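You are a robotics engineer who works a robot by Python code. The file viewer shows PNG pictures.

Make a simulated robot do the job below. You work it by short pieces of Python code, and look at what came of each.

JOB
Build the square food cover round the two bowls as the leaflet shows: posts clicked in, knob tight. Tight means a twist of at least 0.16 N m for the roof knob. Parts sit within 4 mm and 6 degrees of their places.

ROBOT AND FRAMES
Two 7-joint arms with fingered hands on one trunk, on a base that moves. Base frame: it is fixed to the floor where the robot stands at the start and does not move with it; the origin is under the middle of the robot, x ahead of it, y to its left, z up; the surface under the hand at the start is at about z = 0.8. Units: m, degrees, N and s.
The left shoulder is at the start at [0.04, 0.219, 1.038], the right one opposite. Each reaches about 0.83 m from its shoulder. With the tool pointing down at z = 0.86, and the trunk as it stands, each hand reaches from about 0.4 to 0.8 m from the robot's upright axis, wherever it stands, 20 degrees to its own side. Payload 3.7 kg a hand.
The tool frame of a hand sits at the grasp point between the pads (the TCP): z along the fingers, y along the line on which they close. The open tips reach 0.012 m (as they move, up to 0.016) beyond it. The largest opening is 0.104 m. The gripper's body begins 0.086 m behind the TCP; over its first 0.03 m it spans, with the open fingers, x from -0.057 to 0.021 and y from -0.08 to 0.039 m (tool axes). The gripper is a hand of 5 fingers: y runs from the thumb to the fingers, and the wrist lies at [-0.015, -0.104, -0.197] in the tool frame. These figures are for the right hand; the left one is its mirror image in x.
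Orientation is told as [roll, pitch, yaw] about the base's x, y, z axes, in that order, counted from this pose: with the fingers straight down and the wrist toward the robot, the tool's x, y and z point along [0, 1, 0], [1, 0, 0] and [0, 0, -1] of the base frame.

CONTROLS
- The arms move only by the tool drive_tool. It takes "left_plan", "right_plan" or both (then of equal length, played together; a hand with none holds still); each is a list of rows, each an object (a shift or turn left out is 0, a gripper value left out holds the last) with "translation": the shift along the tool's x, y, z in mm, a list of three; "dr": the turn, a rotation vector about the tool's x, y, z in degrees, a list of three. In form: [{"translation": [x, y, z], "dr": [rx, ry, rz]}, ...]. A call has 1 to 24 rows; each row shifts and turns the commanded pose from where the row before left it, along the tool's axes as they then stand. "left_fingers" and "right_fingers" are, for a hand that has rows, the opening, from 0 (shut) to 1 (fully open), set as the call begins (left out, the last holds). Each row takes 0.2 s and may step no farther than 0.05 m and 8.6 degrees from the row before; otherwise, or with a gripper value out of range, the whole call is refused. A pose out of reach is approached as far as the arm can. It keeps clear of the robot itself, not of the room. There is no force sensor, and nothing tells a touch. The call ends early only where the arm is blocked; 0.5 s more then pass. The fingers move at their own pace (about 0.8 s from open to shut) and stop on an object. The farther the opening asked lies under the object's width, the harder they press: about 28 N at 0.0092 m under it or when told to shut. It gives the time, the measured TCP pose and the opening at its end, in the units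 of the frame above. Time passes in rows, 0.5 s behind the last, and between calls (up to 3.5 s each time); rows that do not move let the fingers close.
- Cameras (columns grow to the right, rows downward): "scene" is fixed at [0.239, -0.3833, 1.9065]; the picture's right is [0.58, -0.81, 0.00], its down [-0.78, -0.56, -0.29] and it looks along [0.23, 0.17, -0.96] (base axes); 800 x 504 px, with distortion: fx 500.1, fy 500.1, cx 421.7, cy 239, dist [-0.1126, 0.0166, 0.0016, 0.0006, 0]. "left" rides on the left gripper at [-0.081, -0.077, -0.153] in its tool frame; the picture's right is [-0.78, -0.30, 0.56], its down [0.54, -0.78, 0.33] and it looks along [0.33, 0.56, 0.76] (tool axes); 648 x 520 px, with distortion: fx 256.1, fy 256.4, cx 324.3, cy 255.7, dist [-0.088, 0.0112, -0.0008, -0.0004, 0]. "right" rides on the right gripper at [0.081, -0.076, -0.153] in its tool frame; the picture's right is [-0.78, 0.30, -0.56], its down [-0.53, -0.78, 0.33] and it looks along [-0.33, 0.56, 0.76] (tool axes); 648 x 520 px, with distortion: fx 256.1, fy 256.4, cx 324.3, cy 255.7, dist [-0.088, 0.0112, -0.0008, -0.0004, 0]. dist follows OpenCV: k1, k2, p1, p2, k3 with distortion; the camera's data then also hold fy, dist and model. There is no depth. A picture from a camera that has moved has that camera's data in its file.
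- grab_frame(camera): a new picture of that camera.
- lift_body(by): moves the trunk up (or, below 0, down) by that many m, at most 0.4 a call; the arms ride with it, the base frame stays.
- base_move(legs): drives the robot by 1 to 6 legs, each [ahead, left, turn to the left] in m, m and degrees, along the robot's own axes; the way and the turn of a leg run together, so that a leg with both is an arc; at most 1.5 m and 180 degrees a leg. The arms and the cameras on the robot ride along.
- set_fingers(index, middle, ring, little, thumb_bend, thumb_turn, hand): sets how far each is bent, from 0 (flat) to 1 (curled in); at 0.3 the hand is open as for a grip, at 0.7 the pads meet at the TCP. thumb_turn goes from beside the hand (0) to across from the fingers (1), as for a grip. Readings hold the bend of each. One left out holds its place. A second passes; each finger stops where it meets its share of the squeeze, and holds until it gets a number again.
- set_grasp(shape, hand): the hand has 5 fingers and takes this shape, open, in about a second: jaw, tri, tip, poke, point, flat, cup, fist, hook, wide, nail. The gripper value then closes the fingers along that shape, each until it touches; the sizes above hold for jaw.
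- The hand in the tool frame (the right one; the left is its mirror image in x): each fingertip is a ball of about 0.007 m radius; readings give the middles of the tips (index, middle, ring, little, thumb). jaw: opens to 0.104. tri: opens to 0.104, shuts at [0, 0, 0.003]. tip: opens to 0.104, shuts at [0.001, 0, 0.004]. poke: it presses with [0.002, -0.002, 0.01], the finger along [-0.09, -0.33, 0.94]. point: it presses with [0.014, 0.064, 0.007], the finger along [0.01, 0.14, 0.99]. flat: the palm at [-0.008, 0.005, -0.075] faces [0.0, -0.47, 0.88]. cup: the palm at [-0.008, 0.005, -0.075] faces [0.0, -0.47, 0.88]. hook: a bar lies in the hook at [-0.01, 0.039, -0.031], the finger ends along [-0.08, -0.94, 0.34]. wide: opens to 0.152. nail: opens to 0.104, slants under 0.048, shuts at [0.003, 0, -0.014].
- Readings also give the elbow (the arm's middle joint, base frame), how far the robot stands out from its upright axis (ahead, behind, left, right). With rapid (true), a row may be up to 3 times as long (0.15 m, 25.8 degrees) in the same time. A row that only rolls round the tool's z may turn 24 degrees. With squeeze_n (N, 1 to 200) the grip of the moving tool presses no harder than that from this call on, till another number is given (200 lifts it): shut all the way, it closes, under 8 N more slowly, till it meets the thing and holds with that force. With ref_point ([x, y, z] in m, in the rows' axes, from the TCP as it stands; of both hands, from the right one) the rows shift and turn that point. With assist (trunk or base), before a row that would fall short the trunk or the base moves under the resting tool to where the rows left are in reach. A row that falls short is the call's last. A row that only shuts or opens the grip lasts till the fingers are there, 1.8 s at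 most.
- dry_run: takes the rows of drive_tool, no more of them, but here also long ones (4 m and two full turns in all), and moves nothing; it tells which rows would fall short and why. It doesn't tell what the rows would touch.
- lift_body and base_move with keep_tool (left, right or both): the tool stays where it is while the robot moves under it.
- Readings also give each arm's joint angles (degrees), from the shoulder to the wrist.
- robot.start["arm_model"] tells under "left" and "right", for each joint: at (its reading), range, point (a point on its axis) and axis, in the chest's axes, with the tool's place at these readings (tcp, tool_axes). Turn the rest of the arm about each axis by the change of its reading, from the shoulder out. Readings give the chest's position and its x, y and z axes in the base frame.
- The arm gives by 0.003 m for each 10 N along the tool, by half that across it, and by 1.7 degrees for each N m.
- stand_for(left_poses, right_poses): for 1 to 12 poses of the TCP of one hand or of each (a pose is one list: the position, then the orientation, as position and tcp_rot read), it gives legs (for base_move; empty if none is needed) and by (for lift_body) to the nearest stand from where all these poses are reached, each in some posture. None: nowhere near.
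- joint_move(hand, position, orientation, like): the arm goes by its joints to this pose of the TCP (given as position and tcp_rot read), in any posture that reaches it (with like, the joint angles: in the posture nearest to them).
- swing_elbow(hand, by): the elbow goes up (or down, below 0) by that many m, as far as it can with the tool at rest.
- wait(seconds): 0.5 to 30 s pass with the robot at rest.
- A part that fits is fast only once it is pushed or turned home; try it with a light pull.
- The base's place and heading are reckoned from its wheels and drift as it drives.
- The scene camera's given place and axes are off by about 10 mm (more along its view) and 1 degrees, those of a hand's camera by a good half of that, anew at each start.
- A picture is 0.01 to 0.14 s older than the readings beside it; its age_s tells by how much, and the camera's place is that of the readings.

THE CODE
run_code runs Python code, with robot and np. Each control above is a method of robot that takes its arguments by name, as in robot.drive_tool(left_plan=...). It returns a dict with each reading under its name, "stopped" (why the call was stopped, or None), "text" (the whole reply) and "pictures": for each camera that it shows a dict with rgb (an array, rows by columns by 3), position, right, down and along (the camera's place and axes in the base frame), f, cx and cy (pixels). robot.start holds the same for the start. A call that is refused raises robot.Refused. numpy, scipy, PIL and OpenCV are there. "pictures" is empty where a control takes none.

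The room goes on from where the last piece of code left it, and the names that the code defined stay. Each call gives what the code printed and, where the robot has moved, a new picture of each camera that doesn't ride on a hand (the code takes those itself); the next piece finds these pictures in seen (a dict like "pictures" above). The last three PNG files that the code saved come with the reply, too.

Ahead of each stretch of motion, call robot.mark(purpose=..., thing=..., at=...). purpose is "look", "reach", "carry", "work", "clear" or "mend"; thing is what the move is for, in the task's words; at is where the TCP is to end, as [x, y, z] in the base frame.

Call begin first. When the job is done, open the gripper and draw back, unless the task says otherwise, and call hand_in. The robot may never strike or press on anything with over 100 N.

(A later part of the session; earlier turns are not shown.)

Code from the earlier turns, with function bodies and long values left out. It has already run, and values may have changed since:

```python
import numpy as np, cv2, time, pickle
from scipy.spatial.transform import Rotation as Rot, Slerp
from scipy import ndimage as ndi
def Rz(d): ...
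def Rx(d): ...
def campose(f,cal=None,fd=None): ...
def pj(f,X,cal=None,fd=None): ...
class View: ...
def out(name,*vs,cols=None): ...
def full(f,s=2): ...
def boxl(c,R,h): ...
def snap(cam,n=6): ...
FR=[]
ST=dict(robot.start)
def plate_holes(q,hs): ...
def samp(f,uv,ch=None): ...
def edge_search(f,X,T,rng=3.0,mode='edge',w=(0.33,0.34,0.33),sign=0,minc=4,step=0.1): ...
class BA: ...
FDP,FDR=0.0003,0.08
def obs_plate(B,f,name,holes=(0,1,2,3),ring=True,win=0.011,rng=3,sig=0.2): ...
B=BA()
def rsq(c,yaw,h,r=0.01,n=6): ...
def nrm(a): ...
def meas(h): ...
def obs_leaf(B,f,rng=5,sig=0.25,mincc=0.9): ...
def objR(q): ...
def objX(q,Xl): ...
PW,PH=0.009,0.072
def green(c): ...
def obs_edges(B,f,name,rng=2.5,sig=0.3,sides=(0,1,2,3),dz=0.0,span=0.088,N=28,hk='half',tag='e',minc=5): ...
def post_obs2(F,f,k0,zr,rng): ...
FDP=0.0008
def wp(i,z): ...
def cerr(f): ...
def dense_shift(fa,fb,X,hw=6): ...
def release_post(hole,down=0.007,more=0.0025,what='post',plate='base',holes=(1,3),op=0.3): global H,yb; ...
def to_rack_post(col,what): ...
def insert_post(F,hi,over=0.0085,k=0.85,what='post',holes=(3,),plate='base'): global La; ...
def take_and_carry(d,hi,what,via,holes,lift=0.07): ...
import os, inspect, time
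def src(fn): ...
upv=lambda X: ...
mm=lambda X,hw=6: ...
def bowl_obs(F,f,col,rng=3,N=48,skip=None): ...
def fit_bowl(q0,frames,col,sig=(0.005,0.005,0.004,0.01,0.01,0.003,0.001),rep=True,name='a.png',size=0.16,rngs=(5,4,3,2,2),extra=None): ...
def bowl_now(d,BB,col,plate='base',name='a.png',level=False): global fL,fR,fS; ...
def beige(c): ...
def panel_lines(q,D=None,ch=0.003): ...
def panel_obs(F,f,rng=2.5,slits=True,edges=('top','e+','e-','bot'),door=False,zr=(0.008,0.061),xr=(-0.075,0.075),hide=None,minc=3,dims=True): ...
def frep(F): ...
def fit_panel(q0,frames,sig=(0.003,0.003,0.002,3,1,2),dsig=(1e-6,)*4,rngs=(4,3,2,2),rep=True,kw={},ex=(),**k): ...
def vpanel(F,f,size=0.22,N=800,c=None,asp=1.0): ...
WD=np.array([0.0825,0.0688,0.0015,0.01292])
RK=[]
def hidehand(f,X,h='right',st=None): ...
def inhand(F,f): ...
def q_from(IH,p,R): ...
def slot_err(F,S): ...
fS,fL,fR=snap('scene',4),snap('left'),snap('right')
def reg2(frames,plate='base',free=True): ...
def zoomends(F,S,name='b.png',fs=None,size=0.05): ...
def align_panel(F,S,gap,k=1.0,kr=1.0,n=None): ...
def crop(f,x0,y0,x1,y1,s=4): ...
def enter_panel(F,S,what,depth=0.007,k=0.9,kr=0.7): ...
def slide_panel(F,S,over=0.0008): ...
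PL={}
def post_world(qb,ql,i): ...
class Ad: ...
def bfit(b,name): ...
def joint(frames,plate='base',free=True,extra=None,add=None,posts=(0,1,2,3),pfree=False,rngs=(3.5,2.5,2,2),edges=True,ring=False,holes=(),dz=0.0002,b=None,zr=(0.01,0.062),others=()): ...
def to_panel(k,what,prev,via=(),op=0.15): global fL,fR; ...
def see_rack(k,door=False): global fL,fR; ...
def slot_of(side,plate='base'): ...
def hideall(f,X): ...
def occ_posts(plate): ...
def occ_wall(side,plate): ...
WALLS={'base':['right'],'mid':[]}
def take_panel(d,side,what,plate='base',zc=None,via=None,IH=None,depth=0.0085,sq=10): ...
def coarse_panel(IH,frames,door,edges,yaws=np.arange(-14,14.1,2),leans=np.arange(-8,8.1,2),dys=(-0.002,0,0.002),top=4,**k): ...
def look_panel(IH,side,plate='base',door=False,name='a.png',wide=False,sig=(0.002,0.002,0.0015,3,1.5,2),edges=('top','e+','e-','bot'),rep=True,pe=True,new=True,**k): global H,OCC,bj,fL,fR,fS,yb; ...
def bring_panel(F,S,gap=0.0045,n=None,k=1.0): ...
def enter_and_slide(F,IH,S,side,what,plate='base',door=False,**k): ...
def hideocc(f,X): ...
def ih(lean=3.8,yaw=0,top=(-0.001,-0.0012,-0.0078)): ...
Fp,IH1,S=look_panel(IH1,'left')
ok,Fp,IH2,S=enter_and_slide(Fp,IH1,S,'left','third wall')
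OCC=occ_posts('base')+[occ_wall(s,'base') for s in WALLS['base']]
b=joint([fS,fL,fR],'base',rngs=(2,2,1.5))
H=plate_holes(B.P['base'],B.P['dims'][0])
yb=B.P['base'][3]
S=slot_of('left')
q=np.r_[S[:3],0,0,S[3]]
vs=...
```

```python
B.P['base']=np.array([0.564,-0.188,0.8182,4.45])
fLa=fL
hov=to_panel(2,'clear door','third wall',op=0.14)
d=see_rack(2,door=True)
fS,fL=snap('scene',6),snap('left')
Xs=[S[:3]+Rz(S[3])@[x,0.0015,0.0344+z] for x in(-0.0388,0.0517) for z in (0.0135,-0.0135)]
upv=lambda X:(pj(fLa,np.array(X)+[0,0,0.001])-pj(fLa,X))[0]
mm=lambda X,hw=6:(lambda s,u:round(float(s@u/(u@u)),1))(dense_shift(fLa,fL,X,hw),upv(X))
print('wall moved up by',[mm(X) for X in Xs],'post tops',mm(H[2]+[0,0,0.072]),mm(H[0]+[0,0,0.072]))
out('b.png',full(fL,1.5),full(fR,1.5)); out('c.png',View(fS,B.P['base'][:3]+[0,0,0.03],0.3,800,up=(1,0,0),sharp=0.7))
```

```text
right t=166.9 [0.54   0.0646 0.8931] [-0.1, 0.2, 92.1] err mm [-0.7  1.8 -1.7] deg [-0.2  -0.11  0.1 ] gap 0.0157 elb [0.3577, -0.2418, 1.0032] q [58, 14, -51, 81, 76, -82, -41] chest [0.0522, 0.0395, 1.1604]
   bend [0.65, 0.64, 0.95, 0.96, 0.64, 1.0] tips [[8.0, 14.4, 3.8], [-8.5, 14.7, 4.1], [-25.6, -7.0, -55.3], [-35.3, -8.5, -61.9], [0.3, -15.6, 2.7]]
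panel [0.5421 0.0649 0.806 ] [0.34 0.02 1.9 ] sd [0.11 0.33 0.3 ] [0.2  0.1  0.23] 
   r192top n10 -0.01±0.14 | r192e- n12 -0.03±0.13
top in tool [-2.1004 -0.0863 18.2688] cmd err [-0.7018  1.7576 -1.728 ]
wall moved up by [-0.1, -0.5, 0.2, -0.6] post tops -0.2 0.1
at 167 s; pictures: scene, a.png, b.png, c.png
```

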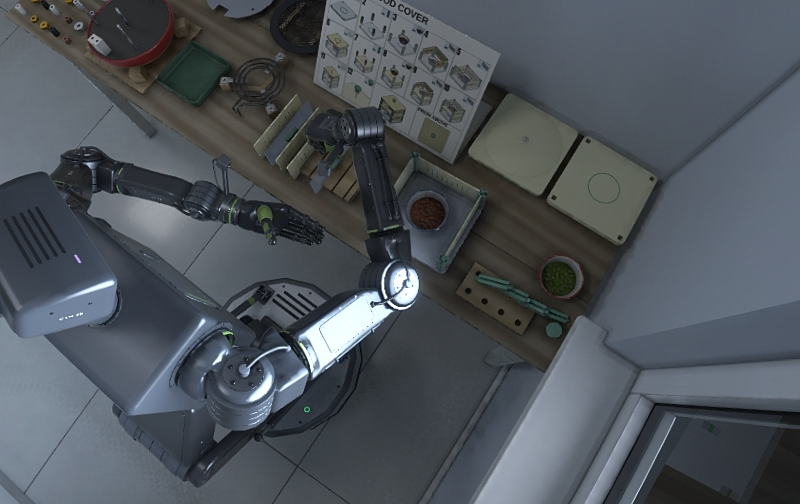

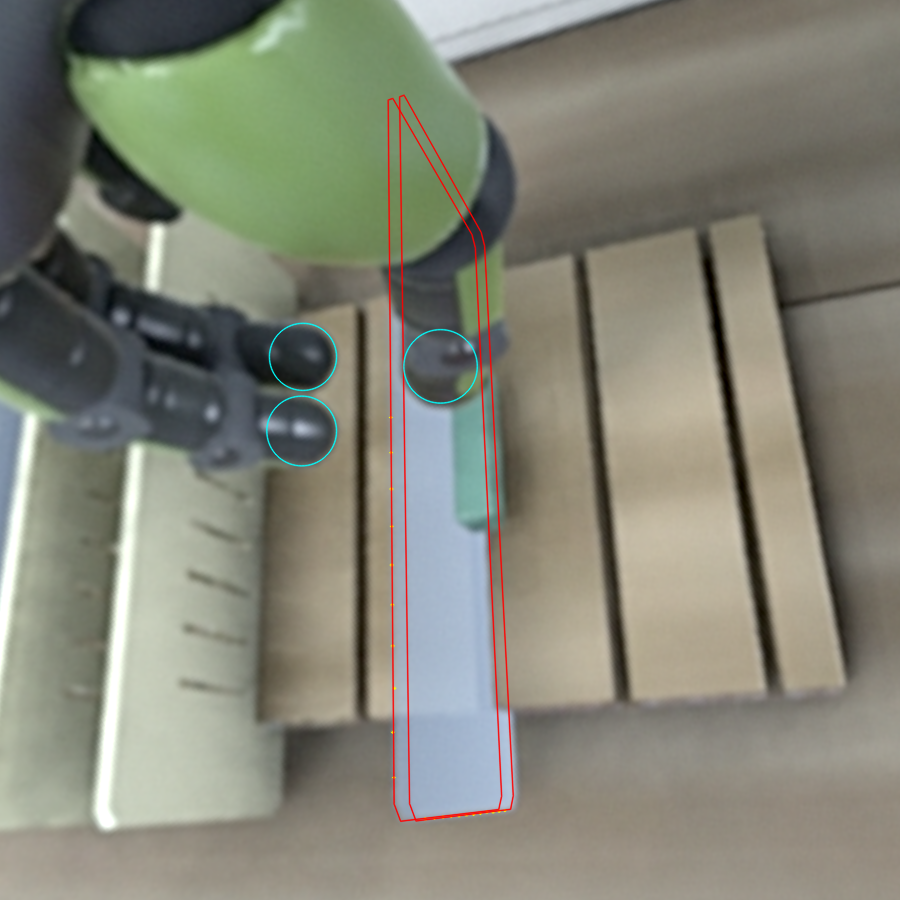

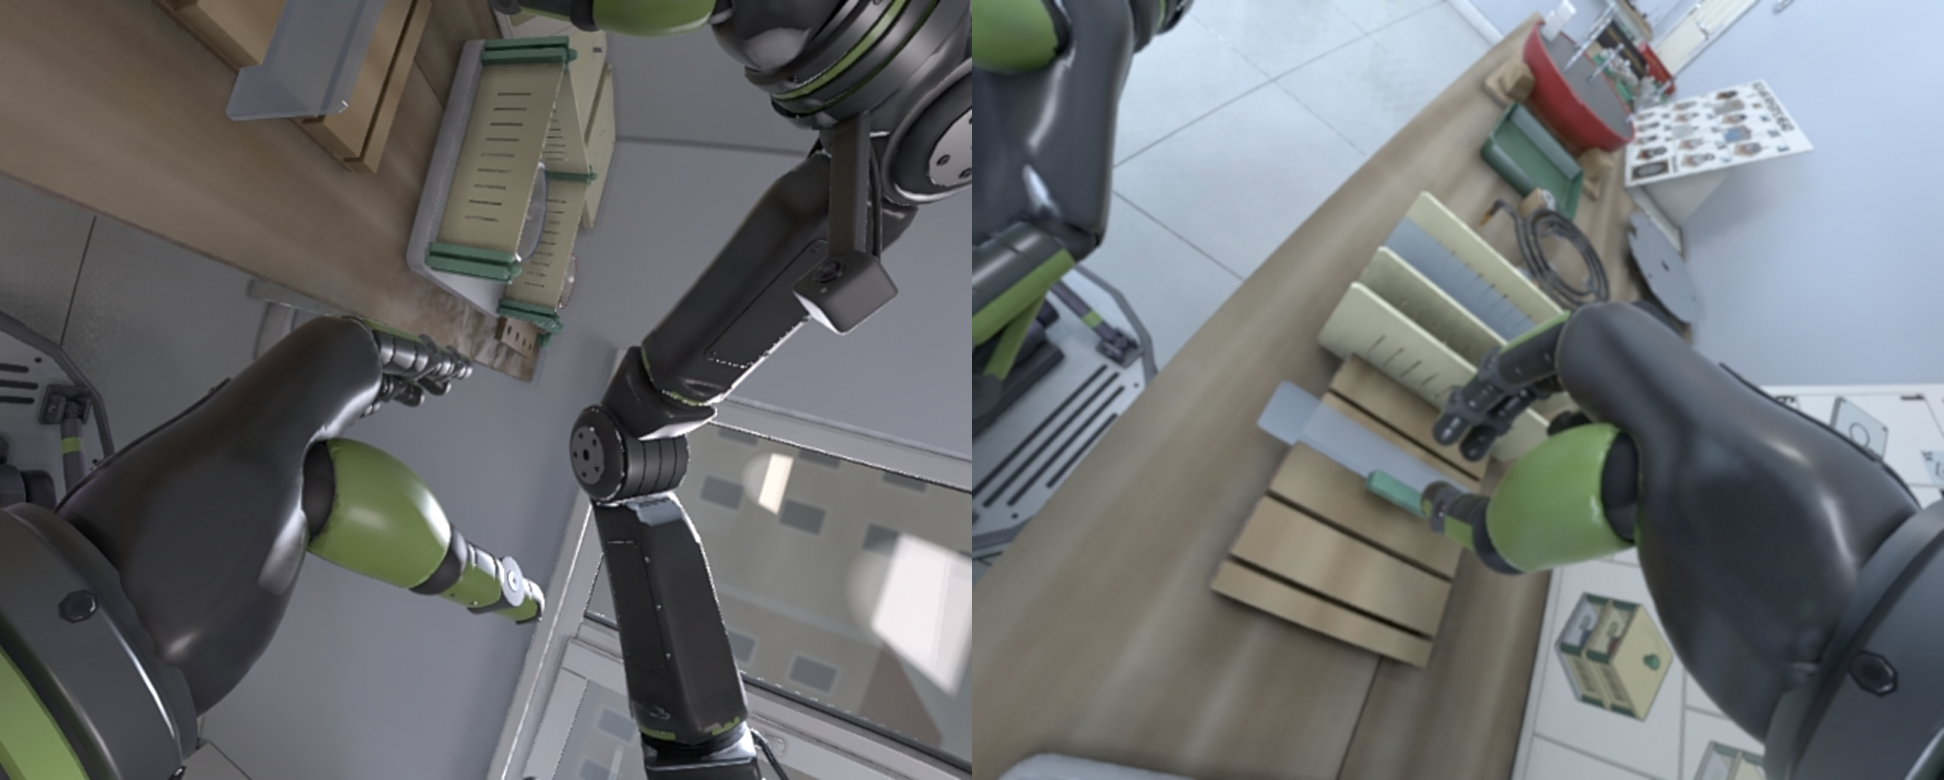

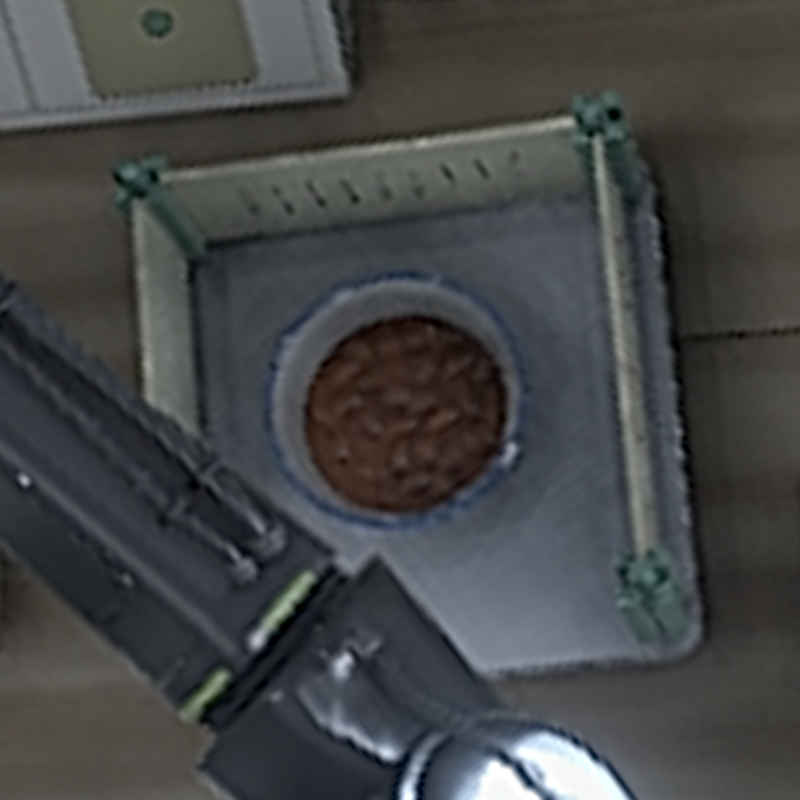

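```python
src17='''
def post_top_obs(F,f,rng):
    q=F.q; R=objR(q); d=nrm(R.T@(campose(f)[0]-objX(q,[0,0,PH])))
    if d[2]<0.45: return
    s=np.array([-0.0075,-0.006,-0.0045,0.0045,0.006,0.0075])
    for nv in([1,0,0],[-1,0,0],[0,1,0],[0,-1,0]):
        nv=np.array(nv,float); c=nv@d
        if c>-0.02: continue
        t=np.cross([0,0,1],nv); steep=-c<d[2]
        Xl=nv*(0.009 if steep else 0.0078)+s[:,None]*t+[0,0,0.0688 if steep else 0.07]
        X=objX(q,Xl); T=np.tile(R@t,(6,1)); u=pj(f,X); tt=pj(f,X+T*1e-4)-u
        s_=int(np.sign(np.median(((pj(f,objX(q,Xl-nv*0.003))-u)*np.c_[tt[:,1],-tt[:,0]]).sum(1)))) or 1
        ok,uv,n=edge_search(f,X,T,rng,'edge',w=(-0.6,1,-0.4),sign=s_,minc=2.5)
        ok&=(green(samp(f,(uv-s_*n*2.5)[None])[0])<8)&(green(samp(f,(uv+s_*n*2)[None])[0])>12)&~hidehand(f,X)
        F.add('t%+d%+d'%(nv[0],nv[1]),f,lambda q,X=Xl[ok]:objX(q,X),uv[ok],n[ok],0.45)
def wall_world(qb,ql,side):
    off,yw={'right':([0,-0.087,0],0),'left':([0,0.087,0],0),'back':([0.087,0,0],-90),'front':([-0.087,0,0],-90)}[side]
    R=Rz(qb[3]+yw+ql[3])@Rx(ql[2]); return np.r_[qb[:3]+Rz(qb[3])@off+Rz(qb[3]+yw)@[ql[0],ql[1],0],Rot.from_matrix(R).as_euler('XYZ',degrees=True)]
class AdH(Ad):
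    def add(s,tag,f,fn,uv,n,sig):
        if len(uv):
            m=~s.hide(f,fn(s.q)); Ad.add(s,tag,f,lambda q,fn=fn,m=m:fn(q)[m],uv[m],n[m],sig)
def joint(frames,plate='base',free=True,extra=None,add=None,posts=None,pfree=False,rngs=(3.5,2.5,2,2),edges=True,ring=False,holes=(),dz=0.0001,zr=(0.01,0.062),walls=None,psig=0.002,also=()):
    global OCC
    b=BA(); b.warm=True
    for k in B.P:
        if not k.startswith('fd'): b.P[k]=B.P[k].copy()
    fr=[]; pls=[]; wls=[]
    for nm in (plate,)+tuple(also):
        if free: b.pri[nm]=(b.P[nm].copy(),np.array([psig,psig,dz,psig*500])); fr.append(nm)
        pls+=[(nm,i) for i in (POSTS[nm] if posts is None or nm!=plate else posts)]; wls+=[(nm,s) for s in (WALLS[nm] if walls is None or nm!=plate else walls) if s!='front']
    for nm,i in pls:
        k='%sP%d'%(nm,i); b.add(k,PL.get(k,np.zeros(5)),[0.0003,0.0003,0.6,0.6,3],mu=np.zeros(5))
        if pfree: fr.append(k)
    for nm,sd in wls:
        k='%sW%s'%(nm,sd); v=PL.get(k); b.add(k,np.zeros(4) if v is None else v,[0.0005,0.0005,0.6,0.3] if v is None else [0.0002,0.0002,0.25,0.12]); fr.append(k)
    for k,(v,sg) in (extra or {}).items(): b.add(k,v,sg); fr.append(k)
    for f in frames:
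        if f['cam']!='scene':
            b.add('dw%d'%f['id'],np.zeros(2),0.0004); fr.append('dw%d'%f['id'])
            if 'fd' in f: b.add('fd%d'%f['id'],f['fd'],[FDP]*3+[np.radians(FDR)]*3,mu=np.zeros(6))
    ow={(nm,sd):occ_wall(sd,nm) for nm in WALLS for sd in WALLS[nm] if sd!='front'}; op={(nm,i):occ_posts(nm)[i] for nm in POSTS for i in POSTS[nm]}
    def hider(skip):
        L=[v for k,v in {**ow,**op}.items() if k!=skip]+XOCC
        def hd(f,X):
            global OCC
            keep=OCC; OCC=L; r=hideocc(f,X)|hidehand(f,X); OCC=keep; return r
        return hd
    keep=OCC
    for r in rngs:
        b.obs={}
        for f in frames:
            if ring or holes: obs_plate(b,f,plate,holes=holes,ring=ring,win=0.013,rng=r)
            OCC=list(ow.values())+list(op.values())+XOCC
            if edges:
                for nm in (plate,)+tuple(also): obs_edges(b,f,nm,rng=r)
            OCC=keep
            if f['cam']=='right': obs_leaf(b,f)
            if f['cam']!='scene':
                for nm,i in pls:
                    A=AdH(b,'%sP%d'%(nm,i),[nm,'%sP%d'%(nm,i),'dw%d'%f['id']],lambda qb,ql,w,i=i:np.r_[post_world(qb,ql,i),w[0],w[0],w[1],w[1]]); A.hide=hider((nm,i))
                    u=pj(f,A.q[:3]+[0,0,0.05])[0]
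                    if 0<u[0]<648 and 0<u[1]<520: post_obs2(A,f,6,zr,min(r,2.5)); post_top_obs(A,f,r)
            for nm,sd in wls:
                A=Ad(b,'%sW%s'%(nm,sd),[nm,'%sW%s'%(nm,sd)],lambda qb,ql,sd=sd:np.r_[wall_world(qb,ql,sd),WD])
                panel_obs(A,f,min(r,2.5 if f['cam']!='scene' else 1.5),edges=('top',),slits=f['cam']!='scene',hide=hider((nm,sd)),xr=(-0.07,0.07))
            if add: add(b,f,r)
        fix=[k for k in b.P if k not in fr and not k.startswith('fd')]
        b.solve(iters=2,fix=fix,verbose=False)
    if free:
        for nm in (plate,)+tuple(also): B.P[nm]=b.P[nm].copy()
    if pfree:
        for nm,i in pls: PL['%sP%d'%(nm,i)]=b.P['%sP%d'%(nm,i)].copy()
        for nm,sd in wls: PL['%sW%s'%(nm,sd)]=b.P['%sW%s'%(nm,sd)].copy()
    return b
def vtower(f,plate,size=0.3,N=900,c=None):
    q=B.P[plate]; v=View(f,q[:3]+[0,0,0.04] if c is None else c,size,N,sharp=0.7,up=(1,0,0) if nrm(campose(f)[0]-q[:3])[2]>0.9 else (0,0,1)).line(rsq(q[:3],q[3],0.1003),(255,255,0))
    for i in POSTS[plate]:
        w=post_world(q,PL.get('%sP%d'%(plate,i),np.zeros(5)),i); v.line(rsq(objX(w,[0,0,0.0688]),w[5],0.009,0.0001,2),(0,0,255))
    for sd in WALLS[plate]: v.lines(panel_lines(wall_world(q,PL.get('%sW%s'%(plate,sd),np.zeros(4)),sd))[:1])
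    return v
POSTS={'base':[0,1,2,3],'mid':[]}; XOCC=[]
'''
open('lib17.py','w').write(src17); exec(src17)
# posts from pictures without walls, then the walls
WALLS['base']=[]
fs=[FR[i] for i in (112,113,128,129,134,135,145,146,148,149,152,153,111,144)]
b=joint(fs,'base',pfree=True,rngs=(2.5,2,2)); print(B.P['base'])
for i in range(4):
    k='baseP%d'%i; q=post_world(B.P['base'],PL[k],i); print(k,PL[k]*[1000,1000,1,1,1],'top off',((objX(q,[0,0,PH])-plate_holes(B.P['base'],0.087)[i])*1000).round(2))
WALLS['base']=['right','back','left']
b=joint([fS,fL,fR,FR[190],FR[191]],'base',rngs=(2.5,2,2)); print(B.P['base'],b.sd['base']); b.report()
out('a.png',vtower(fS,'base',N=700),vtower(fL,'base',N=700),vtower(FR[191],'base',N=700))
```

```text
[ 0.564  -0.188   0.8182  4.4395]
baseP0 [ 0.2461 -0.1857 -0.1342 -0.1272 -0.4221] top off [ 0.04 -0.07 70.5 ]
baseP1 [ 0.1686  0.2335 -0.1458 -0.4119  0.1149] top off [-0.43  0.48 70.5 ]
baseP2 [-0.1428 -0.23   -0.2503  0.2167 -1.6719] top off [ 0.21  0.01 70.5 ]
baseP3 [ 0.291  -0.4546 -0.029   0.0062  0.4348] top off [ 0.39 -0.33 70.5 ]
numpy/_core/fromnumeric.py:3860: RuntimeWarning: Mean of empty slice.
  return _methods._mean(a, axis=axis, dtype=dtype,
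numpy/_core/_methods.py:136: RuntimeWarning: invalid value encountered in divide
  ret = um.true_divide(
<string>:35: RuntimeWarning: invalid value encountered in divide
[ 0.5645 -0.1877  0.8182  4.4394] [0.0003 0.0003 0.0001 0.0442]
(193, 'scene') {'baseWrighttop': (19, 0.11), 'baseWbacktop': (20, 0.15), 'baseWlefttop': (10, 0.17)}
(194, 'left') {'baseP0g+0+1': (14, 0.1), 'baseP0s-1': (5, 0.59), 'baseP2g+0+1': (14, 0.31), 'baseP2s-1': (14, 0.13), 'baseP3g+0+1': (14, 0.15), 'baseP3s+1': (3, 1.05), 'baseP3s-1': (9, 0.14), 'baseWrightsl': (42, 0.14), 'baseWrighttop': (15, 0.16), 'baseWbacksl': (17, 0.27), 'baseWleftsl': (54, 0.15), 'baseWlefttop': (11, 0.13)}
(192, 'right') {'leaf': (4, 0.1)}
(190, 'left') {'basee1': (7, 1.25), 'baseP0g+0+1': (14, 0.17), 'baseP0s-1': (14, 0.15), 'baseP2g+0+1': (14, 0.26), 'baseP2s-1': (14, 0.18), 'baseP3g+0+1': (14, 0.16), 'baseP3s+1': (9, 0.73), 'baseP3s-1': (14, 0.14), 'baseWrightsl': (40, 0.14), 'baseWrighttop': (15, 0.35), 'baseWleftsl': (52, 0.13), 'baseWlefttop': (11, 0.63)}
(191, 'right') {'basee2': (18, 0.03), 'leaf': (12, 0.11), 'baseP2g+0-1': (13, 1.59), 'baseP2s-1': (11, 0.14), 'baseP2t-1+0': (6, 0.75), 'baseP2t+0+1': (6, 0.28), 'baseWbacksl': (35, 0.15), 'baseWbacktop': (7, 0.28), 'baseWleftsl': (15, 0.13), 'baseWlefttop': (9, 0.14)}
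at 167 s; pictures: none, as the robot has not moved
```

```python
import warnings; warnings.simplefilter('ignore')
print(out, os.path.getmtime('a.png')-time.time())
out('a.png',vtower(fS,'base',N=650),vtower(fL,'base',N=650),vtower(FR[191],'base',N=650))
qd=RK[2]
def handle_lines(q,HD): return boxl(objX(q,[0,-0.0015-HD[1]/2,HD[3]]),objR(q),[HD[0],HD[1]/2,HD[2]])
HD=[0.019,0.008,0.004,0.0344]
out('b.png',*[View(FR[i],objX(qd,[0,-0.004,0.0344]),0.07,600,sharp=0.7,up=(1,0,0) if i in(1,179,192) else (0,0,1)).lines(handle_lines(qd,HD)) for i in (1,42,179,185,191,192)],cols=3)
```

```text
<function out at 0x7fa22d414220> -13.401167392730713
at 167 s; pictures: a.png, b.png
```

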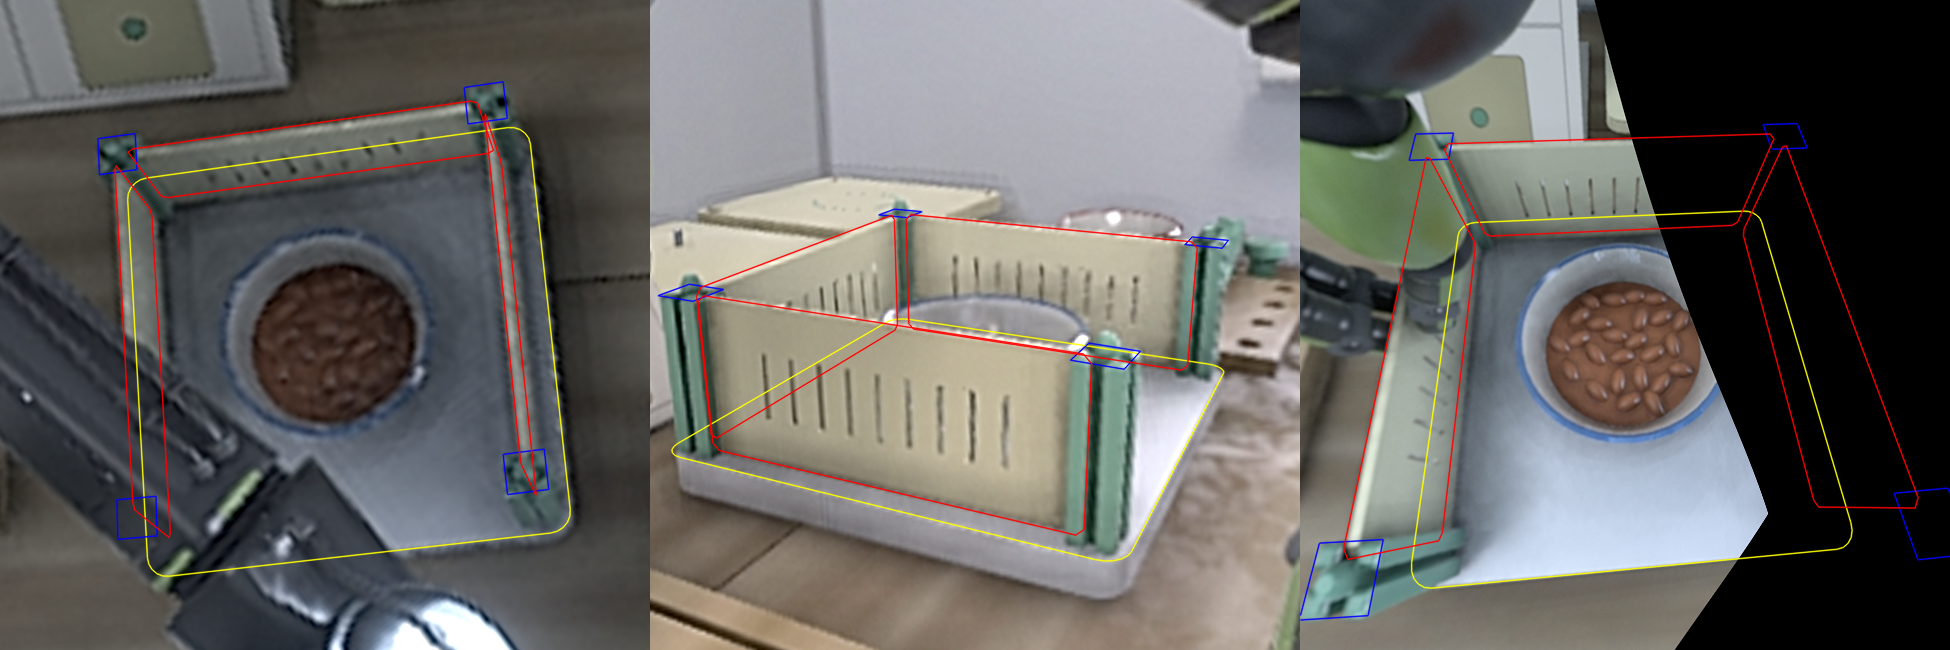

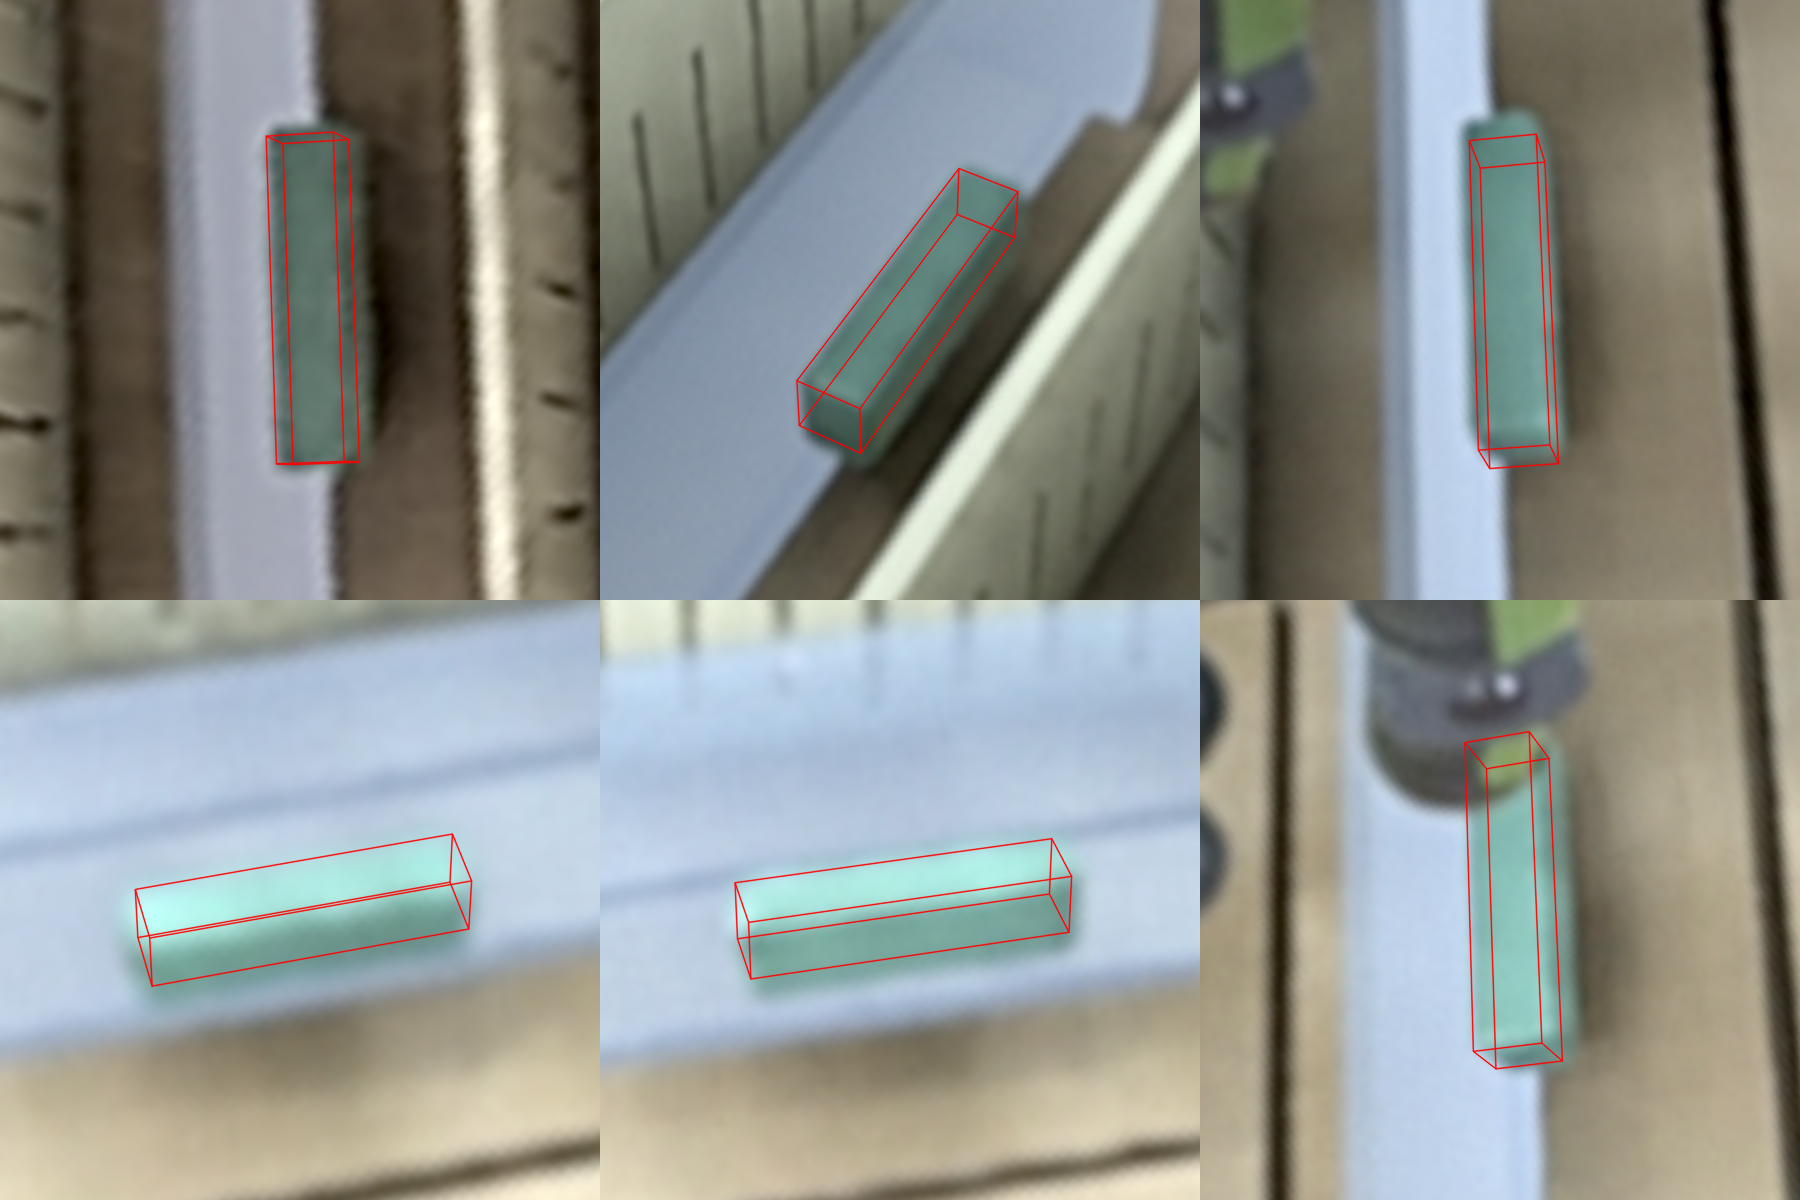

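```python
pL,RL=meas('left'); print('left tips',(pL+np.array(ST['left_fingertips'])@RL.T).round(3))
HD=[0.02,0.010,0.005,0.0344]
src18='''
def cedge(f,X,T,rng,minc=2.0,step=0.1):
    """edge of any colour"""
    u=pj(f,X); t=pj(f,X+T*1e-4)-u; t/=np.linalg.norm(t,axis=1)[:,None]+1e-12; n=np.c_[t[:,1],-t[:,0]]
    s=np.arange(-rng-2,rng+2+1e-6,step)
    G=np.mean([samp(f,u[:,None]+s[None,:,None]*n[:,None]+k*t[:,None]) for k in(-2,-1,0,1,2)],0)
    Dv=ndi.gaussian_filter1d(G,0.6/step,axis=1,order=1)/step; D=np.sqrt(Dv.mean(2)**2+4*(Dv[...,2]-Dv[...,0])**2)
    m=int(2/step); k=np.argmax(D[:,m:-m],1)+m; c=D[np.arange(len(k)),k]; Hh,W=f['img'].shape[:2]
    ok=(c>minc)&(k>m)&(k<len(s)-m-1)&(u[:,0]>5)&(u[:,0]<W-5)&(u[:,1]>5)&(u[:,1]<Hh-5)
    return ok,u+s[k][:,None]*n,n
def handle_obs(F,f,rng,hide):
    q=F.q; R=objR(q); dl=R.T@(campose(f)[0]-q[:3]); c0=np.array([0,-0.0015-HD[1]/2,HD[3]]); hs=np.array([HD[0],HD[1]/2,HD[2]])
    if dl[1]>0.0: return
    for ax in range(3):
        o=[i for i in range(3) if i!=ax]
        for a in(-1,1):
            for b_ in(-1,1):
                na=np.zeros(3); na[o[0]]=a; nb=np.zeros(3); nb[o[1]]=b_; e=c0+na*hs+nb*hs
                if ((dl-e)@na>0)==((dl-e)@nb>0): continue
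                if na[1]<=0 and nb[1]<=0: e=e-(na+nb)*0.0005
                N=7 if ax==0 else 3; T=np.eye(3)[ax]; Xl=e+np.linspace(-1,1,N)[:,None]*T*(hs[ax]-0.003)
                X=objX(q,Xl); u=pj(f,X); tt=pj(f,X+R@T*1e-4)-u
                s_=int(np.sign(np.median(((pj(f,objX(q,c0))-u)*np.c_[tt[:,1],-tt[:,0]]).sum(1)))) or 1
                w=np.array((-0.7,1,-0.3),np.float32); ok,uv,n=edge_search(f,X,np.tile(R@T,(N,1)),rng,'edge',w=w,sign=s_,minc=2)
                ok&=(samp(f,(uv+s_*n*2)[None])[0]@w>12)&(samp(f,(uv-s_*n*2.5)[None])[0]@w<samp(f,(uv+s_*n*2)[None])[0]@w-8)
                if hide is not None: ok&=~hide(f,X)
                if ok.sum()>=3: F.add('h',f,lambda q,X=Xl[ok]:objX(q,X),uv[ok],n[ok],0.5)
'''
open('lib18.py','w').write(src18); exec(src18)
s11=open('lib11.py').read()
old=s11[s11.index("        if door:\n"):s11.index("        else:\n            ok,uv,n=edge_search(f,X,np.tile(T,(N,1)),rng,'edge',minc=minc)")]
s11=s11.replace(old,"        if door:\n            ok,uv,n=cedge(f,X,np.tile(T,(N,1)),rng)\n").replace("    for e in edges:\n","    if door: handle_obs(F,f,rng,hide)\n    for e in edges:\n").replace("WD=np.array([0.083,0.069,0.0015,0.0126])","WD=np.array([0.0825,0.0688,0.0015,0.01292])")
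open('lib11.py','w').write(s11); exec(s11)
Fd=fit_panel(RK[2],[fR],sig=(0.003,0.003,0.0003,0.2,0.1,0.5),edges=('top','e+','e-'),hide=hidehand,door=True)
IHW=ih(3.2,2.0,(-0.001,-0.0005,-0.0078))
take_panel(d,'front','clear door')
Fp,IH1,S=look_panel(IHW,'front',wide=True,door=True); zoomends(Fp,S)
```

```text
left tips [[ 0.387 -0.036  0.904]
 [ 0.374 -0.042  0.892]
 [ 0.364 -0.04   0.878]
 [ 0.354 -0.023  0.863]
 [ 0.302  0.001  0.975]]
panel [0.542  0.0628 0.8061] [0.21 0.03 1.84] sd [0.1  0.23 0.28] [0.18 0.1  0.2 ] 
   r192h n14 0.46±0.77 | r192top n10 -0.10±0.11 | r192e- n12 -0.05±0.10
right t=169.0 [0.5414 0.0647 0.8679] [-0.1, 0.2, 92.1] err mm [-0.9  0.7 -0.2] deg [-0.2  -0.11  0.1 ] gap 0.0 elb [0.3555, -0.2379, 0.9952] q [55, 13, -52, 79, 75, -80, -43] chest [0.0522, 0.0395, 1.1604]
   bend [0.69, 0.7, 0.96, 0.97, 0.71, 1.0] tips [[9.5, 5.2, 5.4], [-7.7, 6.3, 2.3], [-25.2, -6.7, -57.8], [-36.5, -7.6, -62.6], [-0.4, -7.4, 2.0]]
right t=173.6 [ 0.4773 -0.1914  0.961 ] [-0.2, -3.0, 6.8] err mm [-1.5  2.1 -0.8] deg [-0.17  0.18  0.32] gap 0.0 elb [0.2191, -0.4343, 1.0236] q [37, 56, -30, 134, 47, -90, 46] chest [0.0516, 0.0383, 1.1627]
   bend [0.7, 0.7, 1.0, 1.0, 0.7, 1.0] tips [[8.1, 5.9, 4.0], [-8.1, 5.8, 2.8], [-25.1, -4.9, -64.4], [-36.4, -6.3, -69.4], [-0.9, -6.6, 2.1]]
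panel [ 0.4784 -0.1942  0.9006] [  0.69  -0.07 -82.93] sd [0.27 0.25 0.26] [0.19 0.14 0.11] plate moved [-0.6 -0.1  0.3  0.1]
   l196h n13 0.29±0.53 | l196top n8 -0.32±0.47 | l196e+ n7 0.19±0.54 | l196e- n11 -0.11±0.14 | l196bot n20 0.05±0.16 | r197h n10 -0.19±0.83 | r197top n9 -0.10±0.34 | r197e- n12 -0.10±0.25 | r197bot n9 -0.09±0.16
   top in tool [-4.   2.  -8.8] foot [-3.  -1.5 59.9] turn in hand [ 3.   0.9 -0.2] cmd err [-2.5  2.2 -1.3]
   bottom corners - groove mouths mm (along,across,up): +end [-0.65  4.69 10.69]  -end [-0.48 -2.55 12.65] lean,tip,yaw [0.14 0.68 2.52]
at 174 s; pictures: scene, a.png, b.png
```

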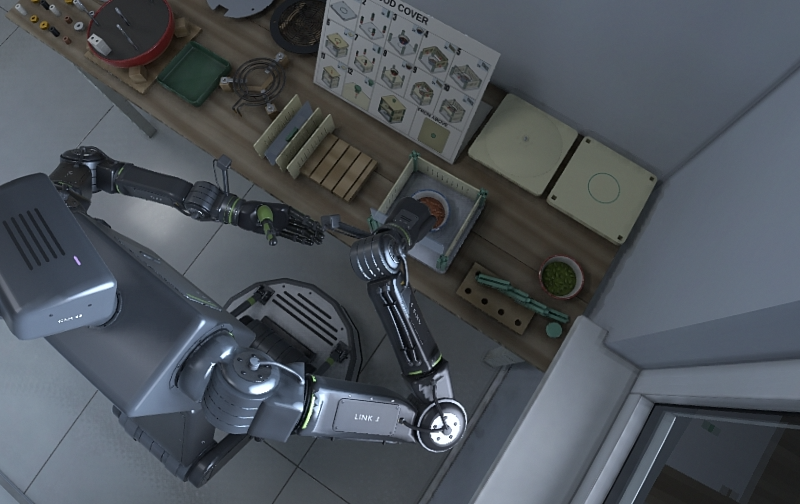

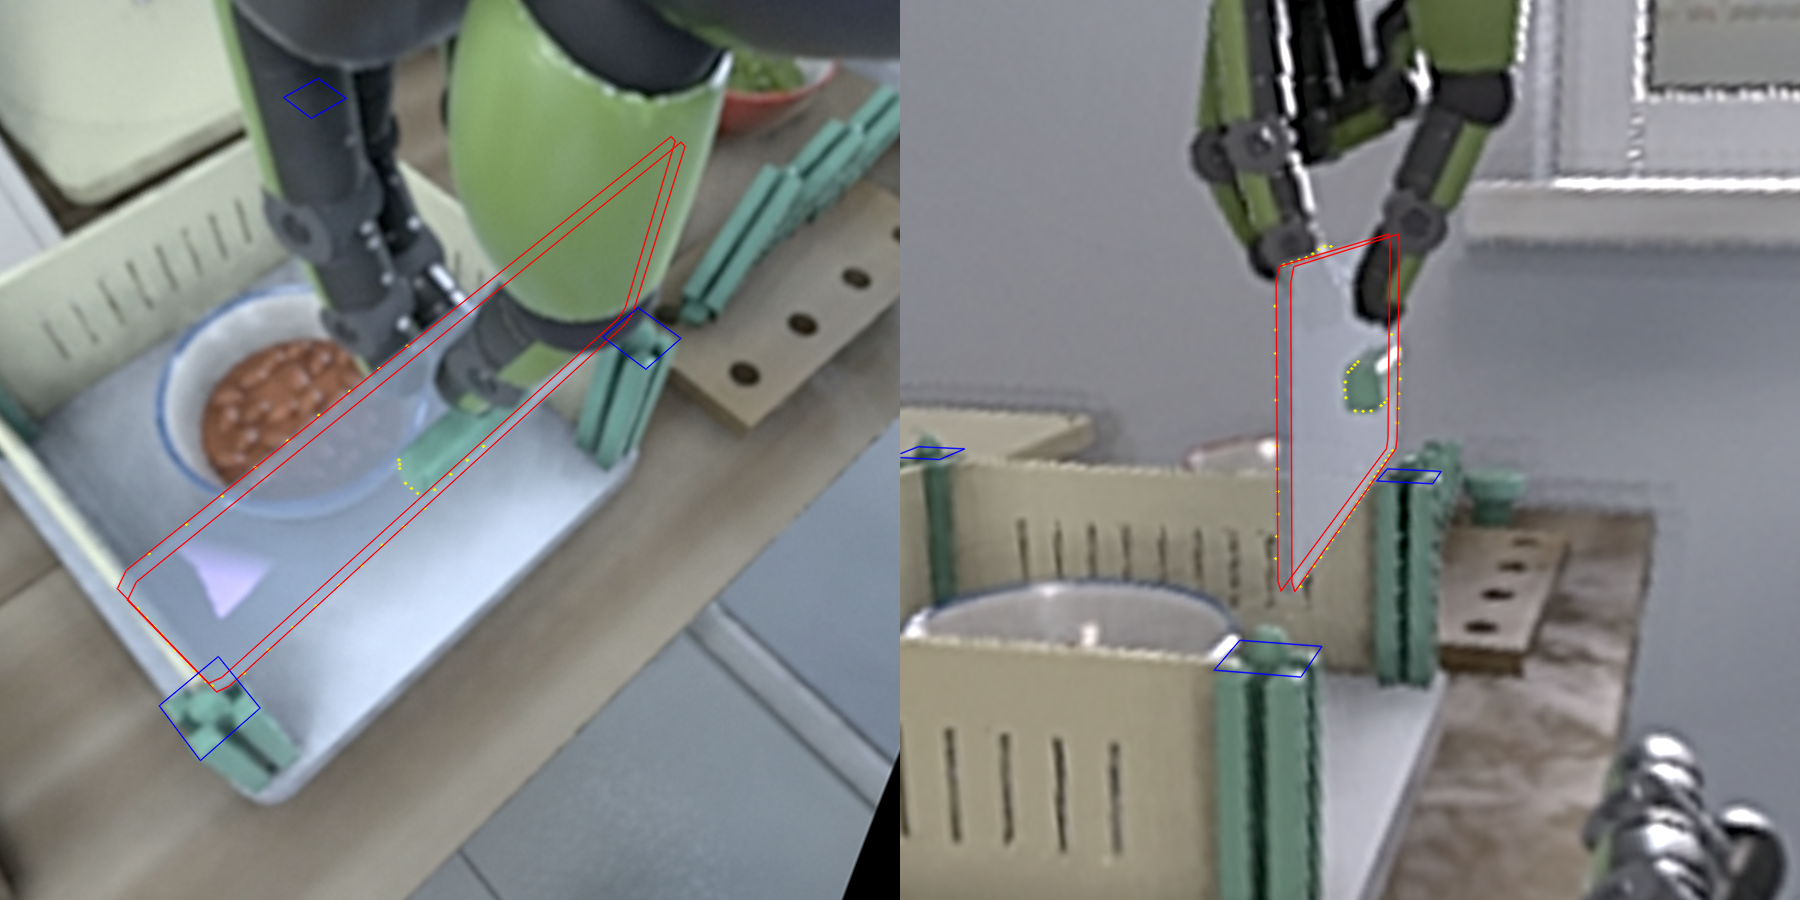

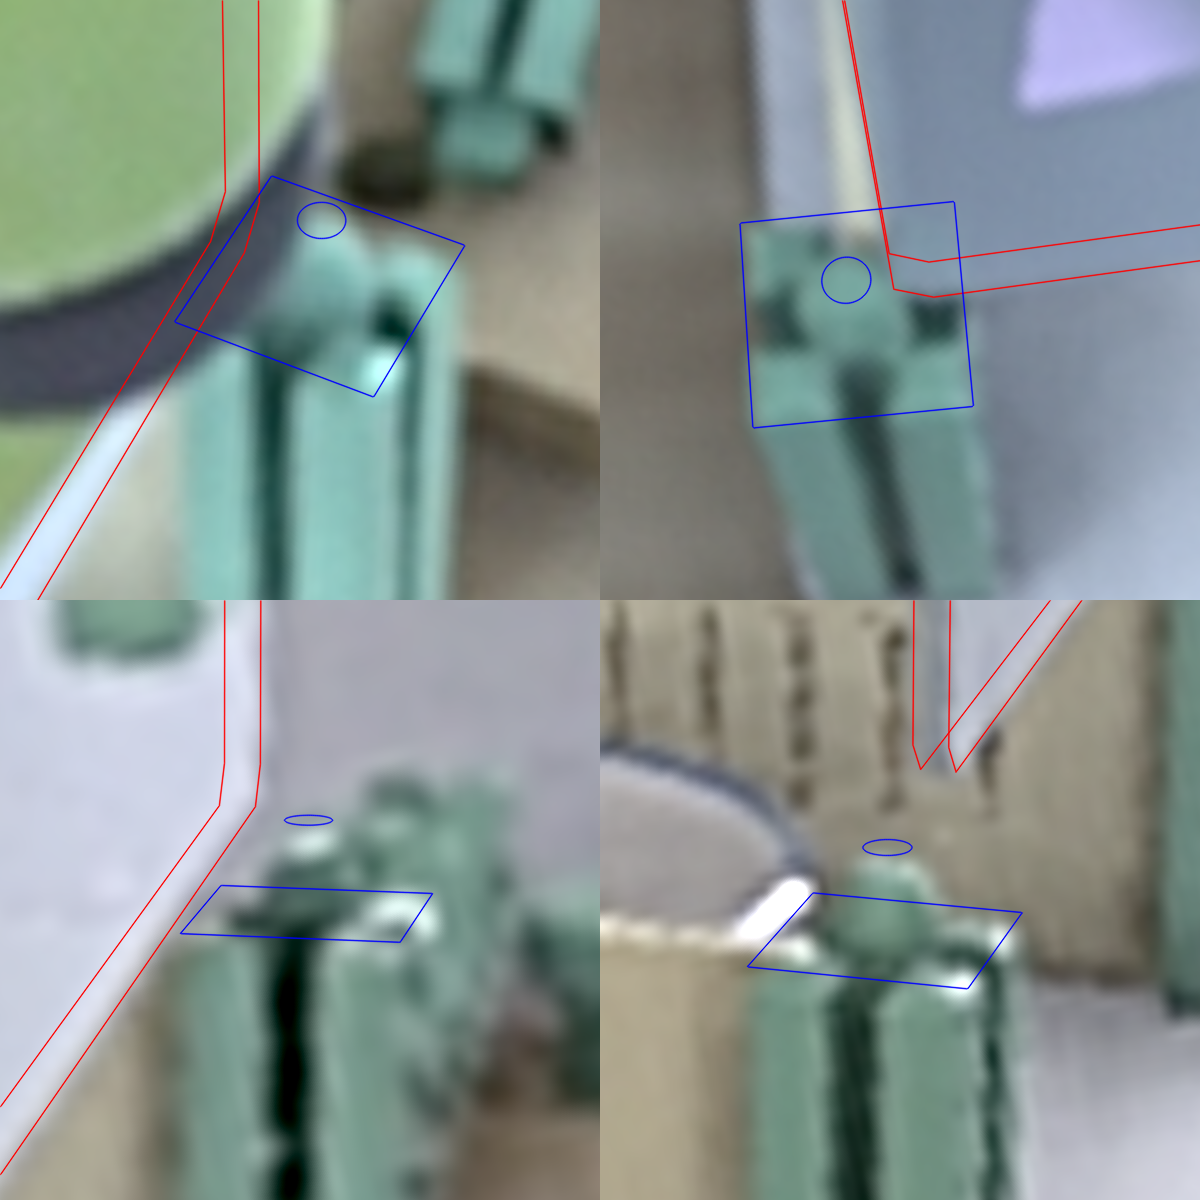

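```python
B.P['base'][2]=0.8182
bring_panel(Fp,S,gap=0.004)
Fp,IH1,S=look_panel(IH1,'front',door=True); zoomends(Fp,S)
```

```text
bottom corners - groove mouths mm (along,across,up): +end [-0.65  4.69 10.69]  -end [-0.48 -2.55 12.65] lean,tip,yaw [0.14 0.68 2.52]
right t=174.5 [ 0.4773 -0.1926  0.9534] [-0.8, -3.2, 3.9] err mm [-0.6  0.8 -0.7] deg [-0.05 -0.16 -0.1 ] gap 0.0 elb [0.2154, -0.4325, 1.0202] q [36, 55, -31, 134, 43, -92, 48] chest [0.0515, 0.0382, 1.1627]
   bend [0.7, 0.7, 1.0, 1.0, 0.7, 1.0] tips [[9.5, 5.9, 4.2], [-8.4, 6.9, 3.6], [-25.0, -4.5, -64.5], [-36.4, -6.3, -69.4], [-0.9, -6.6, 2.1]]
panel [ 0.4765 -0.1925  0.8931] [  2.5   1.3 -84.2] sd [0.26 0.25 0.24] [0.18 0.15 0.11] plate moved [-0.2 -0.1  0.2 -0. ]
   l199h n15 0.08±0.38 | l199top n9 -0.22±0.49 | l199e+ n6 -0.08±0.25 | l199e- n12 -0.02±0.17 | l199bot n19 0.10±0.07 | r200h n14 -0.26±0.85 | r200top n9 -0.01±0.23 | r200e- n12 0.15±0.31 | r200bot n12 -0.10±0.17
   top in tool [-3.4  1.4 -8.3] foot [ 0.5 -3.9 60.2] turn in hand [ 4.4  3.4 -1.8] cmd err [-1.   1.1 -0.7]
   bottom corners - groove mouths mm (along,across,up): +end [-2.46  1.43  0.39]  -end [-2.24 -2.29  7.93] lean,tip,yaw [-1.07  2.61  1.32]
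at 174 s; pictures: scene, a.png, b.png
```

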